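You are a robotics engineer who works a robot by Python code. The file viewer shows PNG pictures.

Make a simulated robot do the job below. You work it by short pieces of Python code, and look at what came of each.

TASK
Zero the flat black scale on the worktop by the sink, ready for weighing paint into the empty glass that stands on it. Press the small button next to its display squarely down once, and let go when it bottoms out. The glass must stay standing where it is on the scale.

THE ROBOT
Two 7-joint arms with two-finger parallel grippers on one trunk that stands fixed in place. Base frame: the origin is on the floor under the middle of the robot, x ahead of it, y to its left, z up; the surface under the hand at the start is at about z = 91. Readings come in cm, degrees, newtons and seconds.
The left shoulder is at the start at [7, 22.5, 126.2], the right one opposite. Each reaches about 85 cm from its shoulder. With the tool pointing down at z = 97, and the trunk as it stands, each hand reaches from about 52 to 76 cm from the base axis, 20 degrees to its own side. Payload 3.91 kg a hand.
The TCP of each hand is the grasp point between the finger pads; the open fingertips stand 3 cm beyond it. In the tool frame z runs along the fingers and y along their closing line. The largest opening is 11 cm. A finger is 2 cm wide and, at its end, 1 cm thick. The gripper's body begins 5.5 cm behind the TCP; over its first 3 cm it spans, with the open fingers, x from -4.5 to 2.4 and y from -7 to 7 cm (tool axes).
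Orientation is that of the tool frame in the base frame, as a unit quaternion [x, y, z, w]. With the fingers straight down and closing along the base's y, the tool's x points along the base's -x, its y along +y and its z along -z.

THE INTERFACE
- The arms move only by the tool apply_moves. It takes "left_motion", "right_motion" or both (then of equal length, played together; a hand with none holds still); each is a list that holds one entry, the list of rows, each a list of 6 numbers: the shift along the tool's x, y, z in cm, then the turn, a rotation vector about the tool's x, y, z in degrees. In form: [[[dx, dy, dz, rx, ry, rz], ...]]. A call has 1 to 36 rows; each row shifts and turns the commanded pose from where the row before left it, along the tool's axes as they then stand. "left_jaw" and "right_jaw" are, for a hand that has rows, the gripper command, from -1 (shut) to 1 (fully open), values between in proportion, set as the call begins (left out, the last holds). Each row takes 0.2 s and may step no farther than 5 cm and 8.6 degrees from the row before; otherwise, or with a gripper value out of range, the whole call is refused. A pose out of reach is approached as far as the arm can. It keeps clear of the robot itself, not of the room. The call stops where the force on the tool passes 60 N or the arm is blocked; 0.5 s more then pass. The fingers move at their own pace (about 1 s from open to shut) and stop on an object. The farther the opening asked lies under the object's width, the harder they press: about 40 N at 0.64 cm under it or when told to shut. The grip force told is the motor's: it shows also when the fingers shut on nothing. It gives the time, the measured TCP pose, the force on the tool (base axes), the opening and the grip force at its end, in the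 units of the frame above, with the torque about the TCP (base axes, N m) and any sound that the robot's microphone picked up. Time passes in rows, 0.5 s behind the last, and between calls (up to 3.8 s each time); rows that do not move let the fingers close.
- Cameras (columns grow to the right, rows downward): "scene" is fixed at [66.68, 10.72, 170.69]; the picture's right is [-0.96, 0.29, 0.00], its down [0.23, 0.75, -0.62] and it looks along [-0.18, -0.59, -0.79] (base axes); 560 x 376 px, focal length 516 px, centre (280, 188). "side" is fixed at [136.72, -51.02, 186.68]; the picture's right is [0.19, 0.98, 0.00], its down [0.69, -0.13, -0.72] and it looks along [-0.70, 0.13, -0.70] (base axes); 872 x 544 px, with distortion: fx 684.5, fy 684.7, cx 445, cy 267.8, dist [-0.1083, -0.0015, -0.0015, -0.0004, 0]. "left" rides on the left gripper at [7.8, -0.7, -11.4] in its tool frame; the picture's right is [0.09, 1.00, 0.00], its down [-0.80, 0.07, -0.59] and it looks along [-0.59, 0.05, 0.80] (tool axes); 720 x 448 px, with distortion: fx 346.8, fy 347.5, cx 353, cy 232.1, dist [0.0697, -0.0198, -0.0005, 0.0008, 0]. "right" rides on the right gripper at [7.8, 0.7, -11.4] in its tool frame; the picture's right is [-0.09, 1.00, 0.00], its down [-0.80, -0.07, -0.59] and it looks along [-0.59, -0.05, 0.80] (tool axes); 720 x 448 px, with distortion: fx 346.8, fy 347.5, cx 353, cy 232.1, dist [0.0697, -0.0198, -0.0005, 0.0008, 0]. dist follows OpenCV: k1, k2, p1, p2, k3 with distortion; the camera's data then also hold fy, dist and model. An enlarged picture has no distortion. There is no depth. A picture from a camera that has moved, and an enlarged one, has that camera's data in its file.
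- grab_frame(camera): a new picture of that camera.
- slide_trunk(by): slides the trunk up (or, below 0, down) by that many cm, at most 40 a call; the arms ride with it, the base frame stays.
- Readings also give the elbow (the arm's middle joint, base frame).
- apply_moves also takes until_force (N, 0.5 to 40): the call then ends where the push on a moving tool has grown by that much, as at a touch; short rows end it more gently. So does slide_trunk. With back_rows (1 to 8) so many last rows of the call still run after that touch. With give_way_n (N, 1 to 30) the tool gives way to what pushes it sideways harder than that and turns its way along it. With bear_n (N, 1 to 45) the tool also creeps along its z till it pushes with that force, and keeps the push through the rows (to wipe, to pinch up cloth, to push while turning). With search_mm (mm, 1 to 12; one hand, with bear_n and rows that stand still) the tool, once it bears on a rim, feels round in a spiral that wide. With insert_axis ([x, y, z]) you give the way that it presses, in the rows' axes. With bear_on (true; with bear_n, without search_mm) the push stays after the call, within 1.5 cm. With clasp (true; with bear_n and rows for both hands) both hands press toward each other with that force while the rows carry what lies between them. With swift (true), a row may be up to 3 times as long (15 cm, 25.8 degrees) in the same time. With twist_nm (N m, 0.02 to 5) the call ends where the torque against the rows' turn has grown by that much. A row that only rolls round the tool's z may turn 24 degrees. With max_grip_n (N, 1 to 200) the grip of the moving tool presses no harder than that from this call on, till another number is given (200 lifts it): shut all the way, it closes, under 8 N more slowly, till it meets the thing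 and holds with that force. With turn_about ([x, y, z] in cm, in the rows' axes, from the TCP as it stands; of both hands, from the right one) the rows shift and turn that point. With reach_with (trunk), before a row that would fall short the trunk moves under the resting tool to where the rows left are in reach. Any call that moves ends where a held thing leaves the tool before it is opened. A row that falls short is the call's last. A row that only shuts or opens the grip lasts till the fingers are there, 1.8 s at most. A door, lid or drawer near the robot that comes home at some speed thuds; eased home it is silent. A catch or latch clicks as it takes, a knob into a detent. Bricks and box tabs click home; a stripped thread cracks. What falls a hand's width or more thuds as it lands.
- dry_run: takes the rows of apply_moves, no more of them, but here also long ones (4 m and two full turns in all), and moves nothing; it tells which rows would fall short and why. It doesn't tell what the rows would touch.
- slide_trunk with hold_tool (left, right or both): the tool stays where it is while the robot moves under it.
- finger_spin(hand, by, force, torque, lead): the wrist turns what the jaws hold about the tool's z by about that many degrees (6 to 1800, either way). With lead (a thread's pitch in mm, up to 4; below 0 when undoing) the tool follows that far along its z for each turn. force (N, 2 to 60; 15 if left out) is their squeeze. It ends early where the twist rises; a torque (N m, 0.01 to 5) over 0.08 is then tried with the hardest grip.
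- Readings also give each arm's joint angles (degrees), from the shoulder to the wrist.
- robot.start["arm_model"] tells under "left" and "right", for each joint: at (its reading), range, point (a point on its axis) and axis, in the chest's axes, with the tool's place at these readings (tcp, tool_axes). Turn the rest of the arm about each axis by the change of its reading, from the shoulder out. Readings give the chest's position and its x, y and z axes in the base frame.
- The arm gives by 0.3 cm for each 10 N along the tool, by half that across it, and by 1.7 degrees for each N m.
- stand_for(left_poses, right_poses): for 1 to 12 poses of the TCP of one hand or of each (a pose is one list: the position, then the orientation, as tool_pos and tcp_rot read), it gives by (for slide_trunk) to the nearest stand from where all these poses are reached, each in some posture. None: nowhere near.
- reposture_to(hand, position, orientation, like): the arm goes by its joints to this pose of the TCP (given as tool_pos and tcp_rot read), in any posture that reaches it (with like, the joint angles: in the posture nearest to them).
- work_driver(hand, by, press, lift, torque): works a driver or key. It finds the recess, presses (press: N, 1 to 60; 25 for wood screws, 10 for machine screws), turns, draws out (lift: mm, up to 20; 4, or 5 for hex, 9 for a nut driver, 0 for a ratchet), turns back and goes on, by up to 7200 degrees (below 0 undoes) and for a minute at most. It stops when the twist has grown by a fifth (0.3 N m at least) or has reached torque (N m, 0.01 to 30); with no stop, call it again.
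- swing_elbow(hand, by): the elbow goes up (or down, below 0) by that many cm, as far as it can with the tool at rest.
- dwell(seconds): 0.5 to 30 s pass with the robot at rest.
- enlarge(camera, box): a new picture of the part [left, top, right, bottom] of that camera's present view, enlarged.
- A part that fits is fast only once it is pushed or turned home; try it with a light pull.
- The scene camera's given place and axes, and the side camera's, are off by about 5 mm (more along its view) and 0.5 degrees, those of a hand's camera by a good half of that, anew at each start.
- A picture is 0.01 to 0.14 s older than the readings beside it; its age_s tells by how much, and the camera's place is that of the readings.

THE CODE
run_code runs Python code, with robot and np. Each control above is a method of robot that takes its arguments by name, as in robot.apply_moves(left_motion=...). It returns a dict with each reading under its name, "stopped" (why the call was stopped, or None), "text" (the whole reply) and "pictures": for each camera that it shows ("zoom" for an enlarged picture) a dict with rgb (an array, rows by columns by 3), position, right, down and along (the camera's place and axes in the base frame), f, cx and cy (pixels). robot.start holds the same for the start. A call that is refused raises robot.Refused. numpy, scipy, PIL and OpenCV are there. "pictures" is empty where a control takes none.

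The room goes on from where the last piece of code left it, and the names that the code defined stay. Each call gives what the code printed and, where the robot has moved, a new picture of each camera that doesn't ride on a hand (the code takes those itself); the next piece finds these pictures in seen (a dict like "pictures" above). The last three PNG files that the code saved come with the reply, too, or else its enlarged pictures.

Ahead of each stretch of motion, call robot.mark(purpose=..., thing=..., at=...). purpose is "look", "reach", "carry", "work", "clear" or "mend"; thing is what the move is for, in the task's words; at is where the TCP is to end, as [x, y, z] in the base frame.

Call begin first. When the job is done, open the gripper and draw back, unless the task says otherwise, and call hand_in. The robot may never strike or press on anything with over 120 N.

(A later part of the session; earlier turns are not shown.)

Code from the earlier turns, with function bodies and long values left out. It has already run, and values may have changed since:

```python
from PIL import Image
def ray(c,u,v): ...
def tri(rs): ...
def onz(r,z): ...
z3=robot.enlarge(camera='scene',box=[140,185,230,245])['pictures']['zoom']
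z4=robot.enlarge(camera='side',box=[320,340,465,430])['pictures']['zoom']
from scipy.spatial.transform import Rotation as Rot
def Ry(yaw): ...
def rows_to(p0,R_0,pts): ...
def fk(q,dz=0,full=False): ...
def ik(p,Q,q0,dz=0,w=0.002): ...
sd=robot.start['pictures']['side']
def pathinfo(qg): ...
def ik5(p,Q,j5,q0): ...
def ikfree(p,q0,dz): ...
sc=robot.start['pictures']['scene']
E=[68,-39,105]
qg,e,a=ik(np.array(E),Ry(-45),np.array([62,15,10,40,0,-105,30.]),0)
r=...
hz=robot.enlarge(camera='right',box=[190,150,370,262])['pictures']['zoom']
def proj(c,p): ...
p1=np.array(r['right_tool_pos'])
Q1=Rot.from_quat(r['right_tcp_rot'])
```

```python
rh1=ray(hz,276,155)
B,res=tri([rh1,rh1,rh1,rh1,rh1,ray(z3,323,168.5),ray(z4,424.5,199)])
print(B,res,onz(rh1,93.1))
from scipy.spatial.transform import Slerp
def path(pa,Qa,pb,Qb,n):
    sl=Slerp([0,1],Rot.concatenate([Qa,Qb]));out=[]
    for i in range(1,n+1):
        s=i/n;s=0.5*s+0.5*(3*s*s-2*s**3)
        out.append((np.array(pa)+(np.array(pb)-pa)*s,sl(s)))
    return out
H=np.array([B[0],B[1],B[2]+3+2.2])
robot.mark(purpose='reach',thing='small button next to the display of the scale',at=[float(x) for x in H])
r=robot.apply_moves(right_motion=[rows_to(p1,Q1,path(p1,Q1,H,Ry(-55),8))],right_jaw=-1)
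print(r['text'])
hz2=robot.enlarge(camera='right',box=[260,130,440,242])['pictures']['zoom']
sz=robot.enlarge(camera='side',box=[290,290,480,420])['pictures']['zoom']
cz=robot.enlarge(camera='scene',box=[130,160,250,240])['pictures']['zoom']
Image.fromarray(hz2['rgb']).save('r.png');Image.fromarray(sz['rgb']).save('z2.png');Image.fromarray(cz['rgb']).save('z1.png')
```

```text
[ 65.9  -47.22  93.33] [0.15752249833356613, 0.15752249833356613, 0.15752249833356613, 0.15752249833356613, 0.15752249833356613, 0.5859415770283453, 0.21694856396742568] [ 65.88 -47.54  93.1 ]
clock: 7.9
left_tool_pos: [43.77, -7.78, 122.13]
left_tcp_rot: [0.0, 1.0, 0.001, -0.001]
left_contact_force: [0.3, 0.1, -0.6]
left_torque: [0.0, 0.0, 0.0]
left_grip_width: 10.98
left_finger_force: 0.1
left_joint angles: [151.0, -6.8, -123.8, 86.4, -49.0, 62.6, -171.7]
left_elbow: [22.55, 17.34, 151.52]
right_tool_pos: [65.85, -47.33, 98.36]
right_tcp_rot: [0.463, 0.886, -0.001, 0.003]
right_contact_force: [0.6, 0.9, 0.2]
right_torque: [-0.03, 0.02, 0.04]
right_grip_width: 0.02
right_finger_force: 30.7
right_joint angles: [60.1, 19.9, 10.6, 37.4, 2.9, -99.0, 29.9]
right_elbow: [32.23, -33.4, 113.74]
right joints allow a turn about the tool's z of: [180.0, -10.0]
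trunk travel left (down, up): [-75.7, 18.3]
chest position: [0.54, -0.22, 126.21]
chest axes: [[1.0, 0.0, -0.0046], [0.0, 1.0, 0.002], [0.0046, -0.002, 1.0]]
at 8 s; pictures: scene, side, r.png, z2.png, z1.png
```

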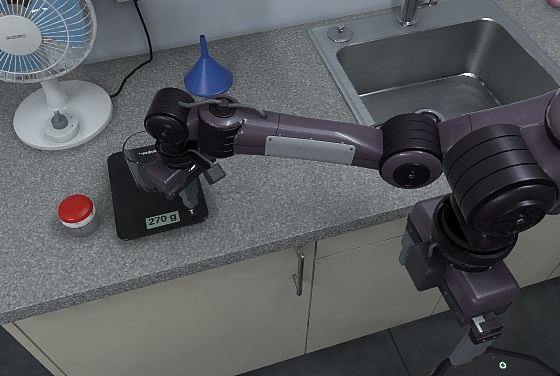

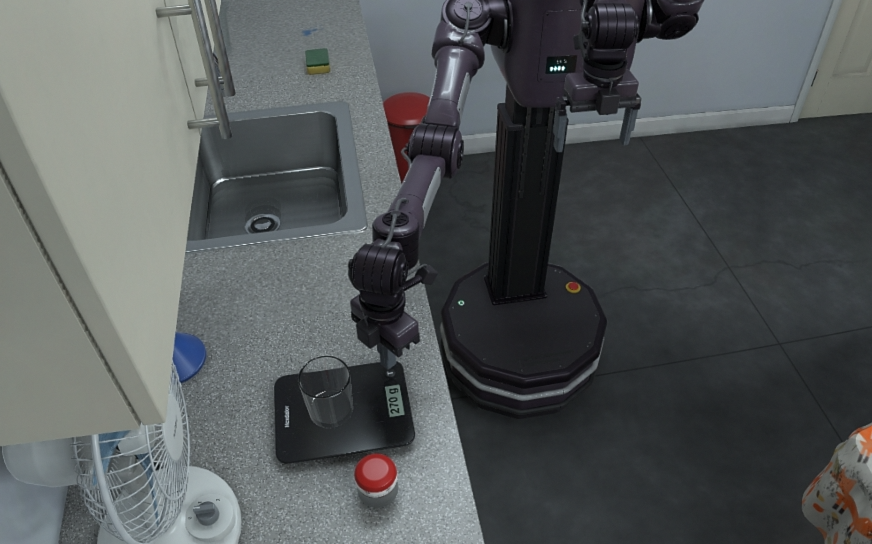

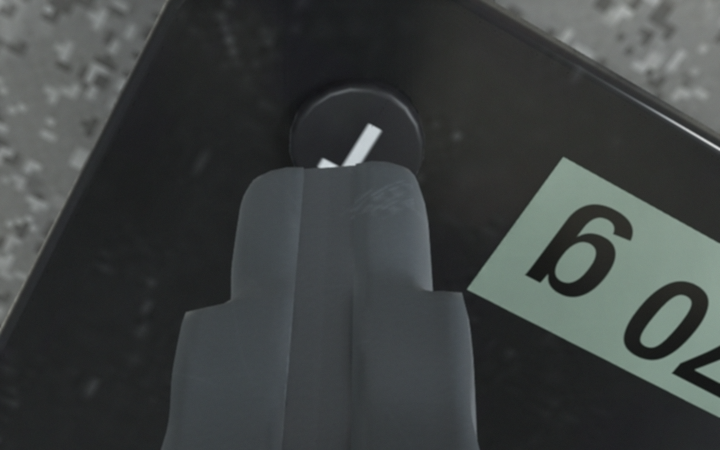

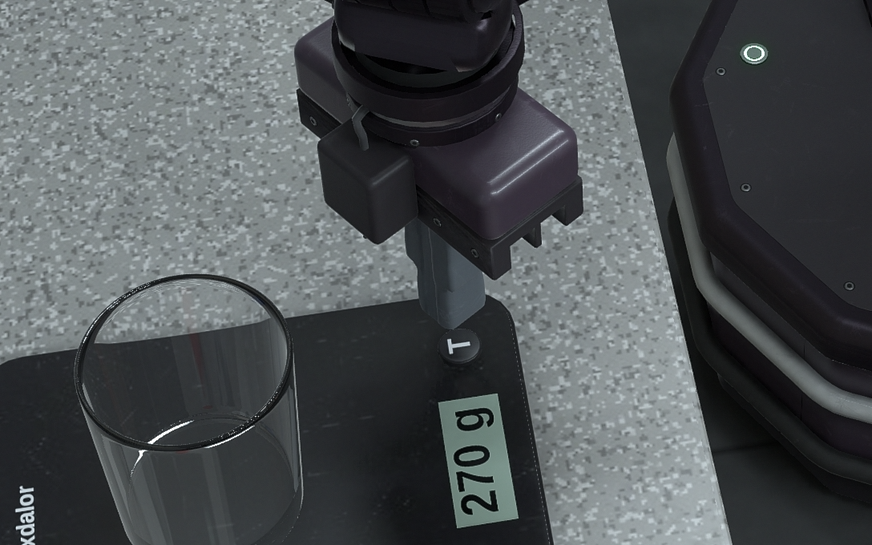

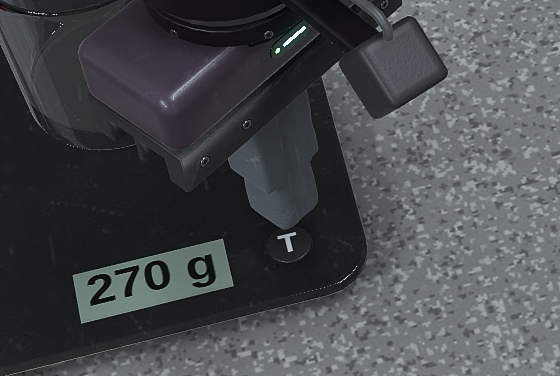

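```python
import cv2
p2=np.array(r['right_tool_pos']);Q2=Rot.from_quat(r['right_tcp_rot'])
rh2=ray(hz2,356,148)
print(tri([rh1,rh2]),onz(rh2,93.3),onz(rh2,93.1))
for a,b in [((421,182),(563,157)),((353,260),(468,288))]: print('disp',tri([ray(hz,*a),ray(hz2,*b)]))
for c,n in ((hz2,'r.png'),(sz,'z2.png'),(cz,'z1.png')):
    k=2
    im=cv2.resize(c['rgb'],None,fx=k,fy=k,interpolation=cv2.INTER_CUBIC)
    im=(255*(im/255.)**0.65).astype(np.uint8)
    for dz,col in ((3,(255,0,0)),(5.1,(0,255,0))):
        pts=np.array([proj(c,p2+Q2.apply([x,y,dz])) for x,y in((1,1),(1,-1),(-1,-1),(-1,1))])
        cv2.polylines(im,[(pts*k).astype(np.int32)],True,col,1)
        cv2.circle(im,tuple(int(v) for v in proj(c,p2+Q2.apply([0,0,dz]))*k),3,col,-1)
    u,v=(proj(c,p2+Q2.apply([0,0,3]))*k).astype(int)
    Image.fromarray(im[max(0,v-380):v+220,max(0,u-350):u+350]).save(n)
```

```text
(array([ 65.9 , -47.57,  93.07]), [0.02173242557442376, 0.021732425574443597]) [ 65.87 -47.49  93.3 ] [ 65.91 -47.57  93.1 ]
disp (array([ 68.39, -46.36,  92.95]), [0.03078845554355267, 0.03078845554354423])
disp (array([ 68.34, -48.66,  93.07]), [0.02694997445431332, 0.026949974454318362])
at 8 s; pictures: r.png, z2.png, z1.png
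```

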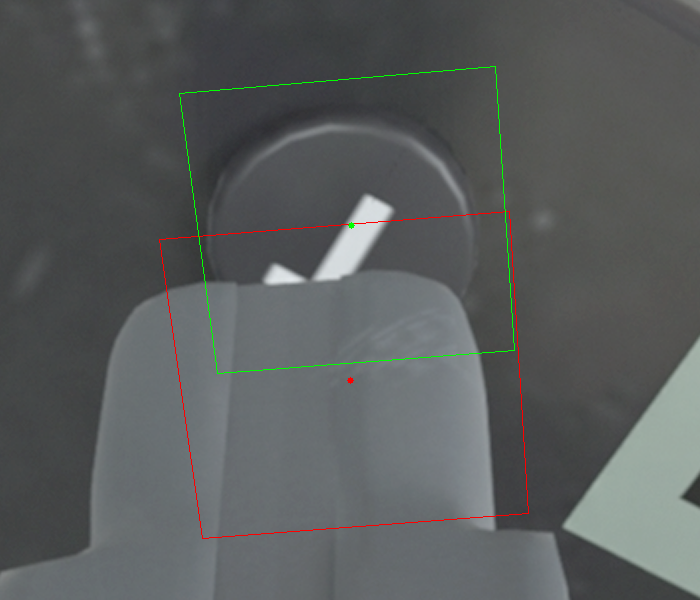

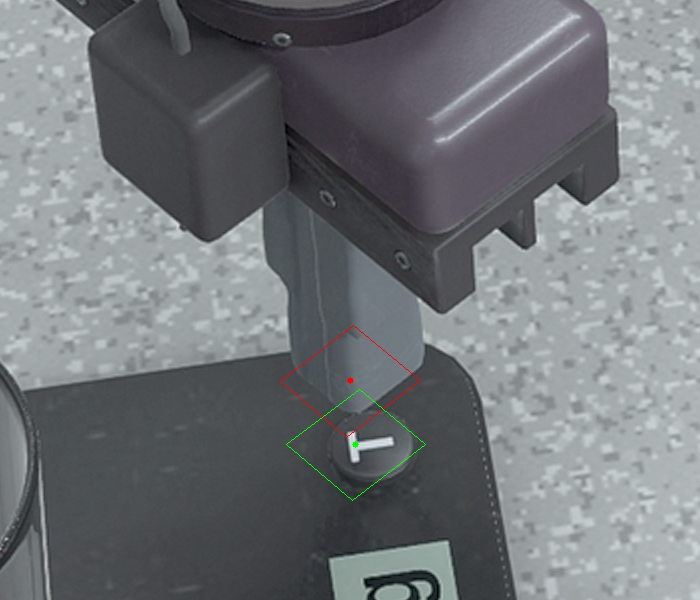

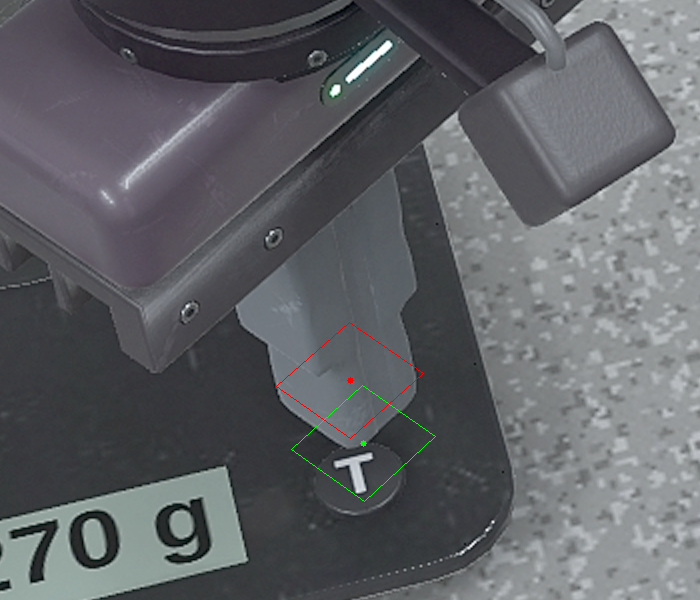

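```python
steps=[[0.09,0.08,-0.45],[0.09,0.07,-0.45],[0,0,-0.4],[0,0,-0.25]]+[[0,0,-0.1]]*18+[[0,0,0.6],[0,0,1.0],[0,0,1.2],[0,0,0.8]]
rows=[[*map(float,Q2.inv().apply(s)),0,0,0] for s in steps]
d=robot.dry_run(right_motion=[rows])['text'];print(d)
if 'every row' in d:
    robot.mark(purpose='work',thing='small button next to the display of the scale',at=[66.03,-47.18,95.8])
    r=robot.apply_moves(right_motion=[rows],until_force=8,back_rows=4)
    print(r['stopped']);print(r['text'])
    sz=robot.enlarge(camera='side',box=[265,340,425,480])['pictures']['zoom']
    Image.fromarray(sz['rgb']).save('z2.png')
```

```text
every row is in reach
None
clock: 13.6
left_tool_pos: [43.79, -7.78, 122.13]
left_tcp_rot: [0.0, 1.0, 0.001, -0.001]
left_contact_force: [0.0, -0.4, -1.5]
left_torque: [0.0, -0.01, 0.02]
left_grip_width: 10.98
left_finger_force: 0.0
left_joint angles: [151.0, -6.8, -123.8, 86.4, -49.0, 62.6, -171.7]
left_elbow: [22.55, 17.34, 151.52]
right_tool_pos: [66.08, -47.03, 99.29]
right_tcp_rot: [0.463, 0.887, 0.001, 0.002]
right_contact_force: [-0.5, -0.9, 0.3]
right_torque: [-0.02, 0.0, -0.04]
right_grip_width: 0.02
right_finger_force: 31.2
right_joint angles: [60.8, 19.8, 10.1, 37.9, 3.3, -100.0, 29.8]
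right_elbow: [32.45, -32.77, 114.19]
right joints allow a turn about the tool's z of: [180.0, -10.0]
a touch in row 20; it went on from row 23
trunk travel left (down, up): [-75.7, 18.3]
chest position: [0.56, -0.21, 126.21]
chest axes: [[1.0, 0.0, -0.0047], [0.0, 1.0, 0.002], [0.0047, -0.002, 1.0]]
heard: click
at 14 s; pictures: scene, side, z2.png
```

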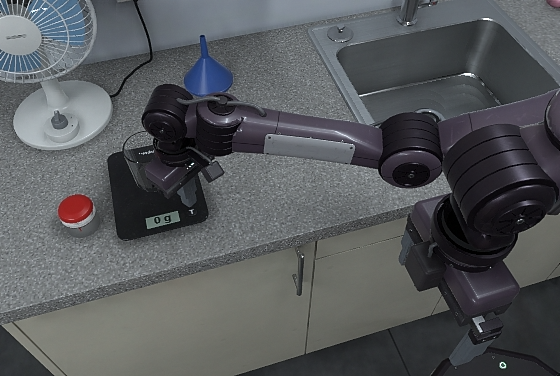

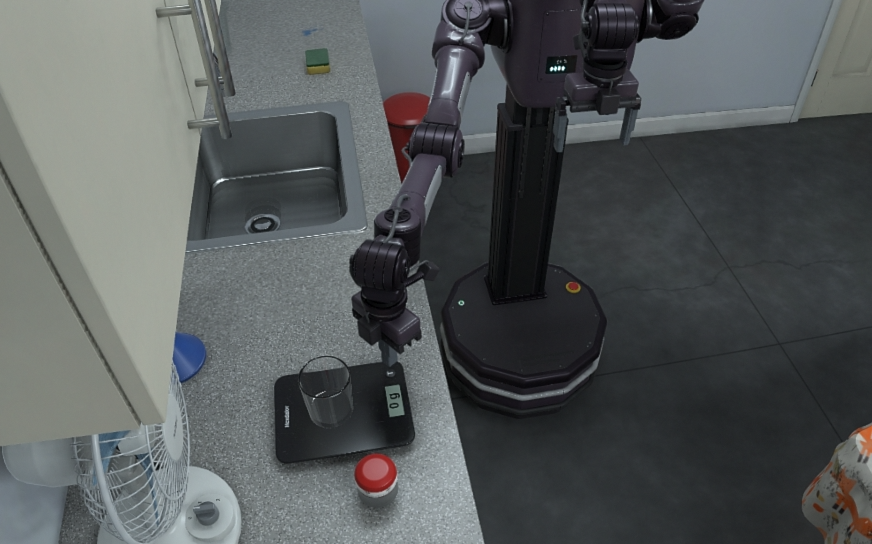

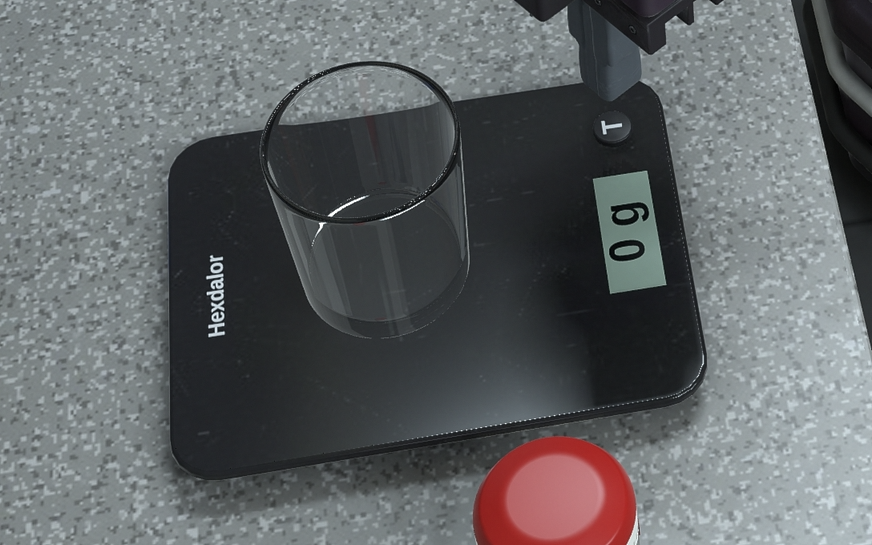

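```python
p3=np.array(r['right_tool_pos']);Q3=Rot.from_quat(r['right_tcp_rot'])
G=np.array([64,-38,110.]);ax=np.array([-0.27,-0.96,0]);QG=Rot.from_rotvec(ax*22,degrees=True)*Ry(-55)
print(QG.apply([0,0,1]),ik(G,QG,np.array(r['right_joint angles'])))
rows=rows_to(p3,Q3,path(p3,Q3,G,QG,8))
d=robot.dry_run(right_motion=[rows])['text'];print(d)
if 'every row' in d:
    robot.mark(purpose='clear',thing='small button next to the display of the scale',at=[float(x) for x in G])
    r=robot.apply_moves(right_motion=[rows],right_jaw=1)
    print(r['stopped']);print(r['text'])
    sz=robot.enlarge(camera='side',box=[265,340,425,480])['pictures']['zoom']
    Image.fromarray(sz['rgb']).save('z2.png')
```

```text
[ 0.36 -0.1  -0.93] (array([  44.15,   12.21,    7.62,   83.66,    8.24, -107.26,   34.25]), np.float64(0.0006694223331374159), np.float64(0.0007390775424647589))
every row is in reach
None
clock: 16.1
left_tool_pos: [43.76, -7.76, 122.12]
left_tcp_rot: [0.0, 1.0, 0.001, -0.001]
left_contact_force: [0.4, -0.3, -0.3]
left_torque: [0.02, -0.01, 0.0]
left_grip_width: 10.98
left_finger_force: 0.1
left_joint angles: [151.0, -6.9, -123.8, 86.3, -49.0, 62.7, -171.7]
left_elbow: [21.87, 17.23, 151.68]
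right_tool_pos: [63.95, -38.01, 110.1]
right_tcp_rot: [0.453, 0.872, 0.04, 0.184]
right_contact_force: [-0.7, 0.6, -0.3]
right_torque: [-0.01, 0.0, -0.01]
right_grip_width: 11.03
right_finger_force: 0.0
right_joint angles: [43.9, 12.2, 7.8, 84.8, 8.6, -108.2, 33.8]
right_elbow: [28.89, -28.8, 106.47]
right joints allow a turn about the tool's z of: [180.0, -10.0]
trunk travel left (down, up): [-75.7, 18.3]
chest position: [0.5, -0.15, 126.21]
chest axes: [[1.0, 0.0, -0.0042], [0.0, 1.0, 0.0015], [0.0042, -0.0015, 1.0]]
at 16 s; pictures: scene, side, z2.png
```

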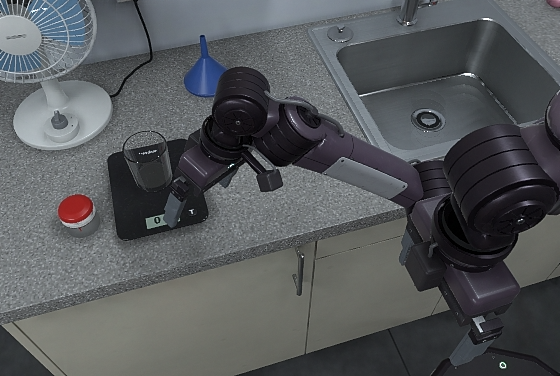

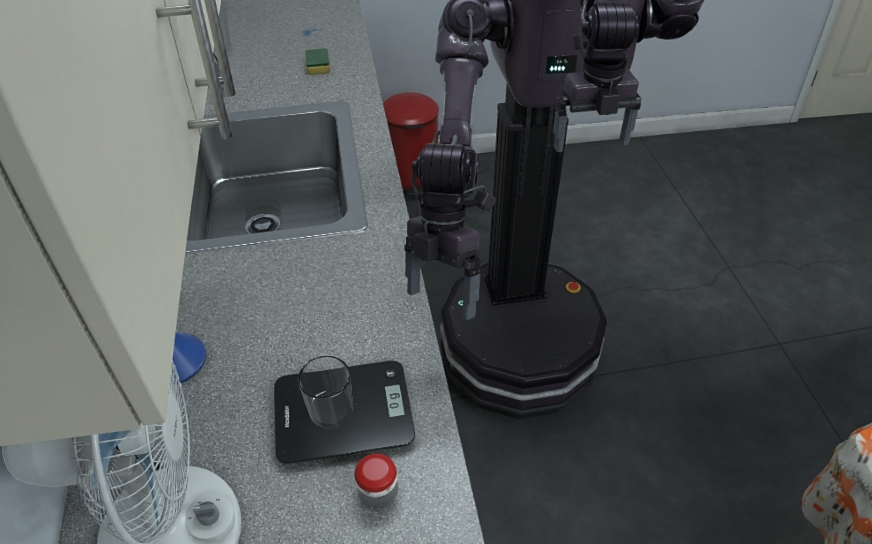

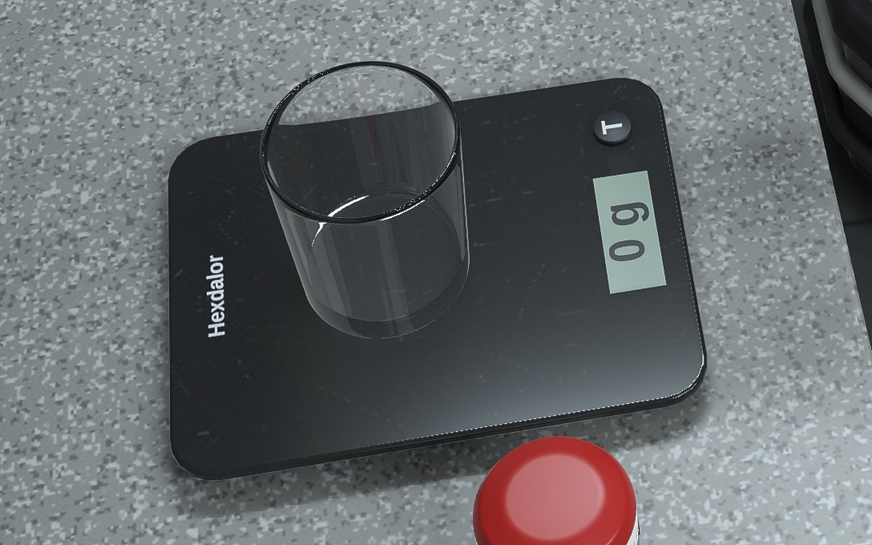

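Request:
hand_in()

```text
Handed in.
```

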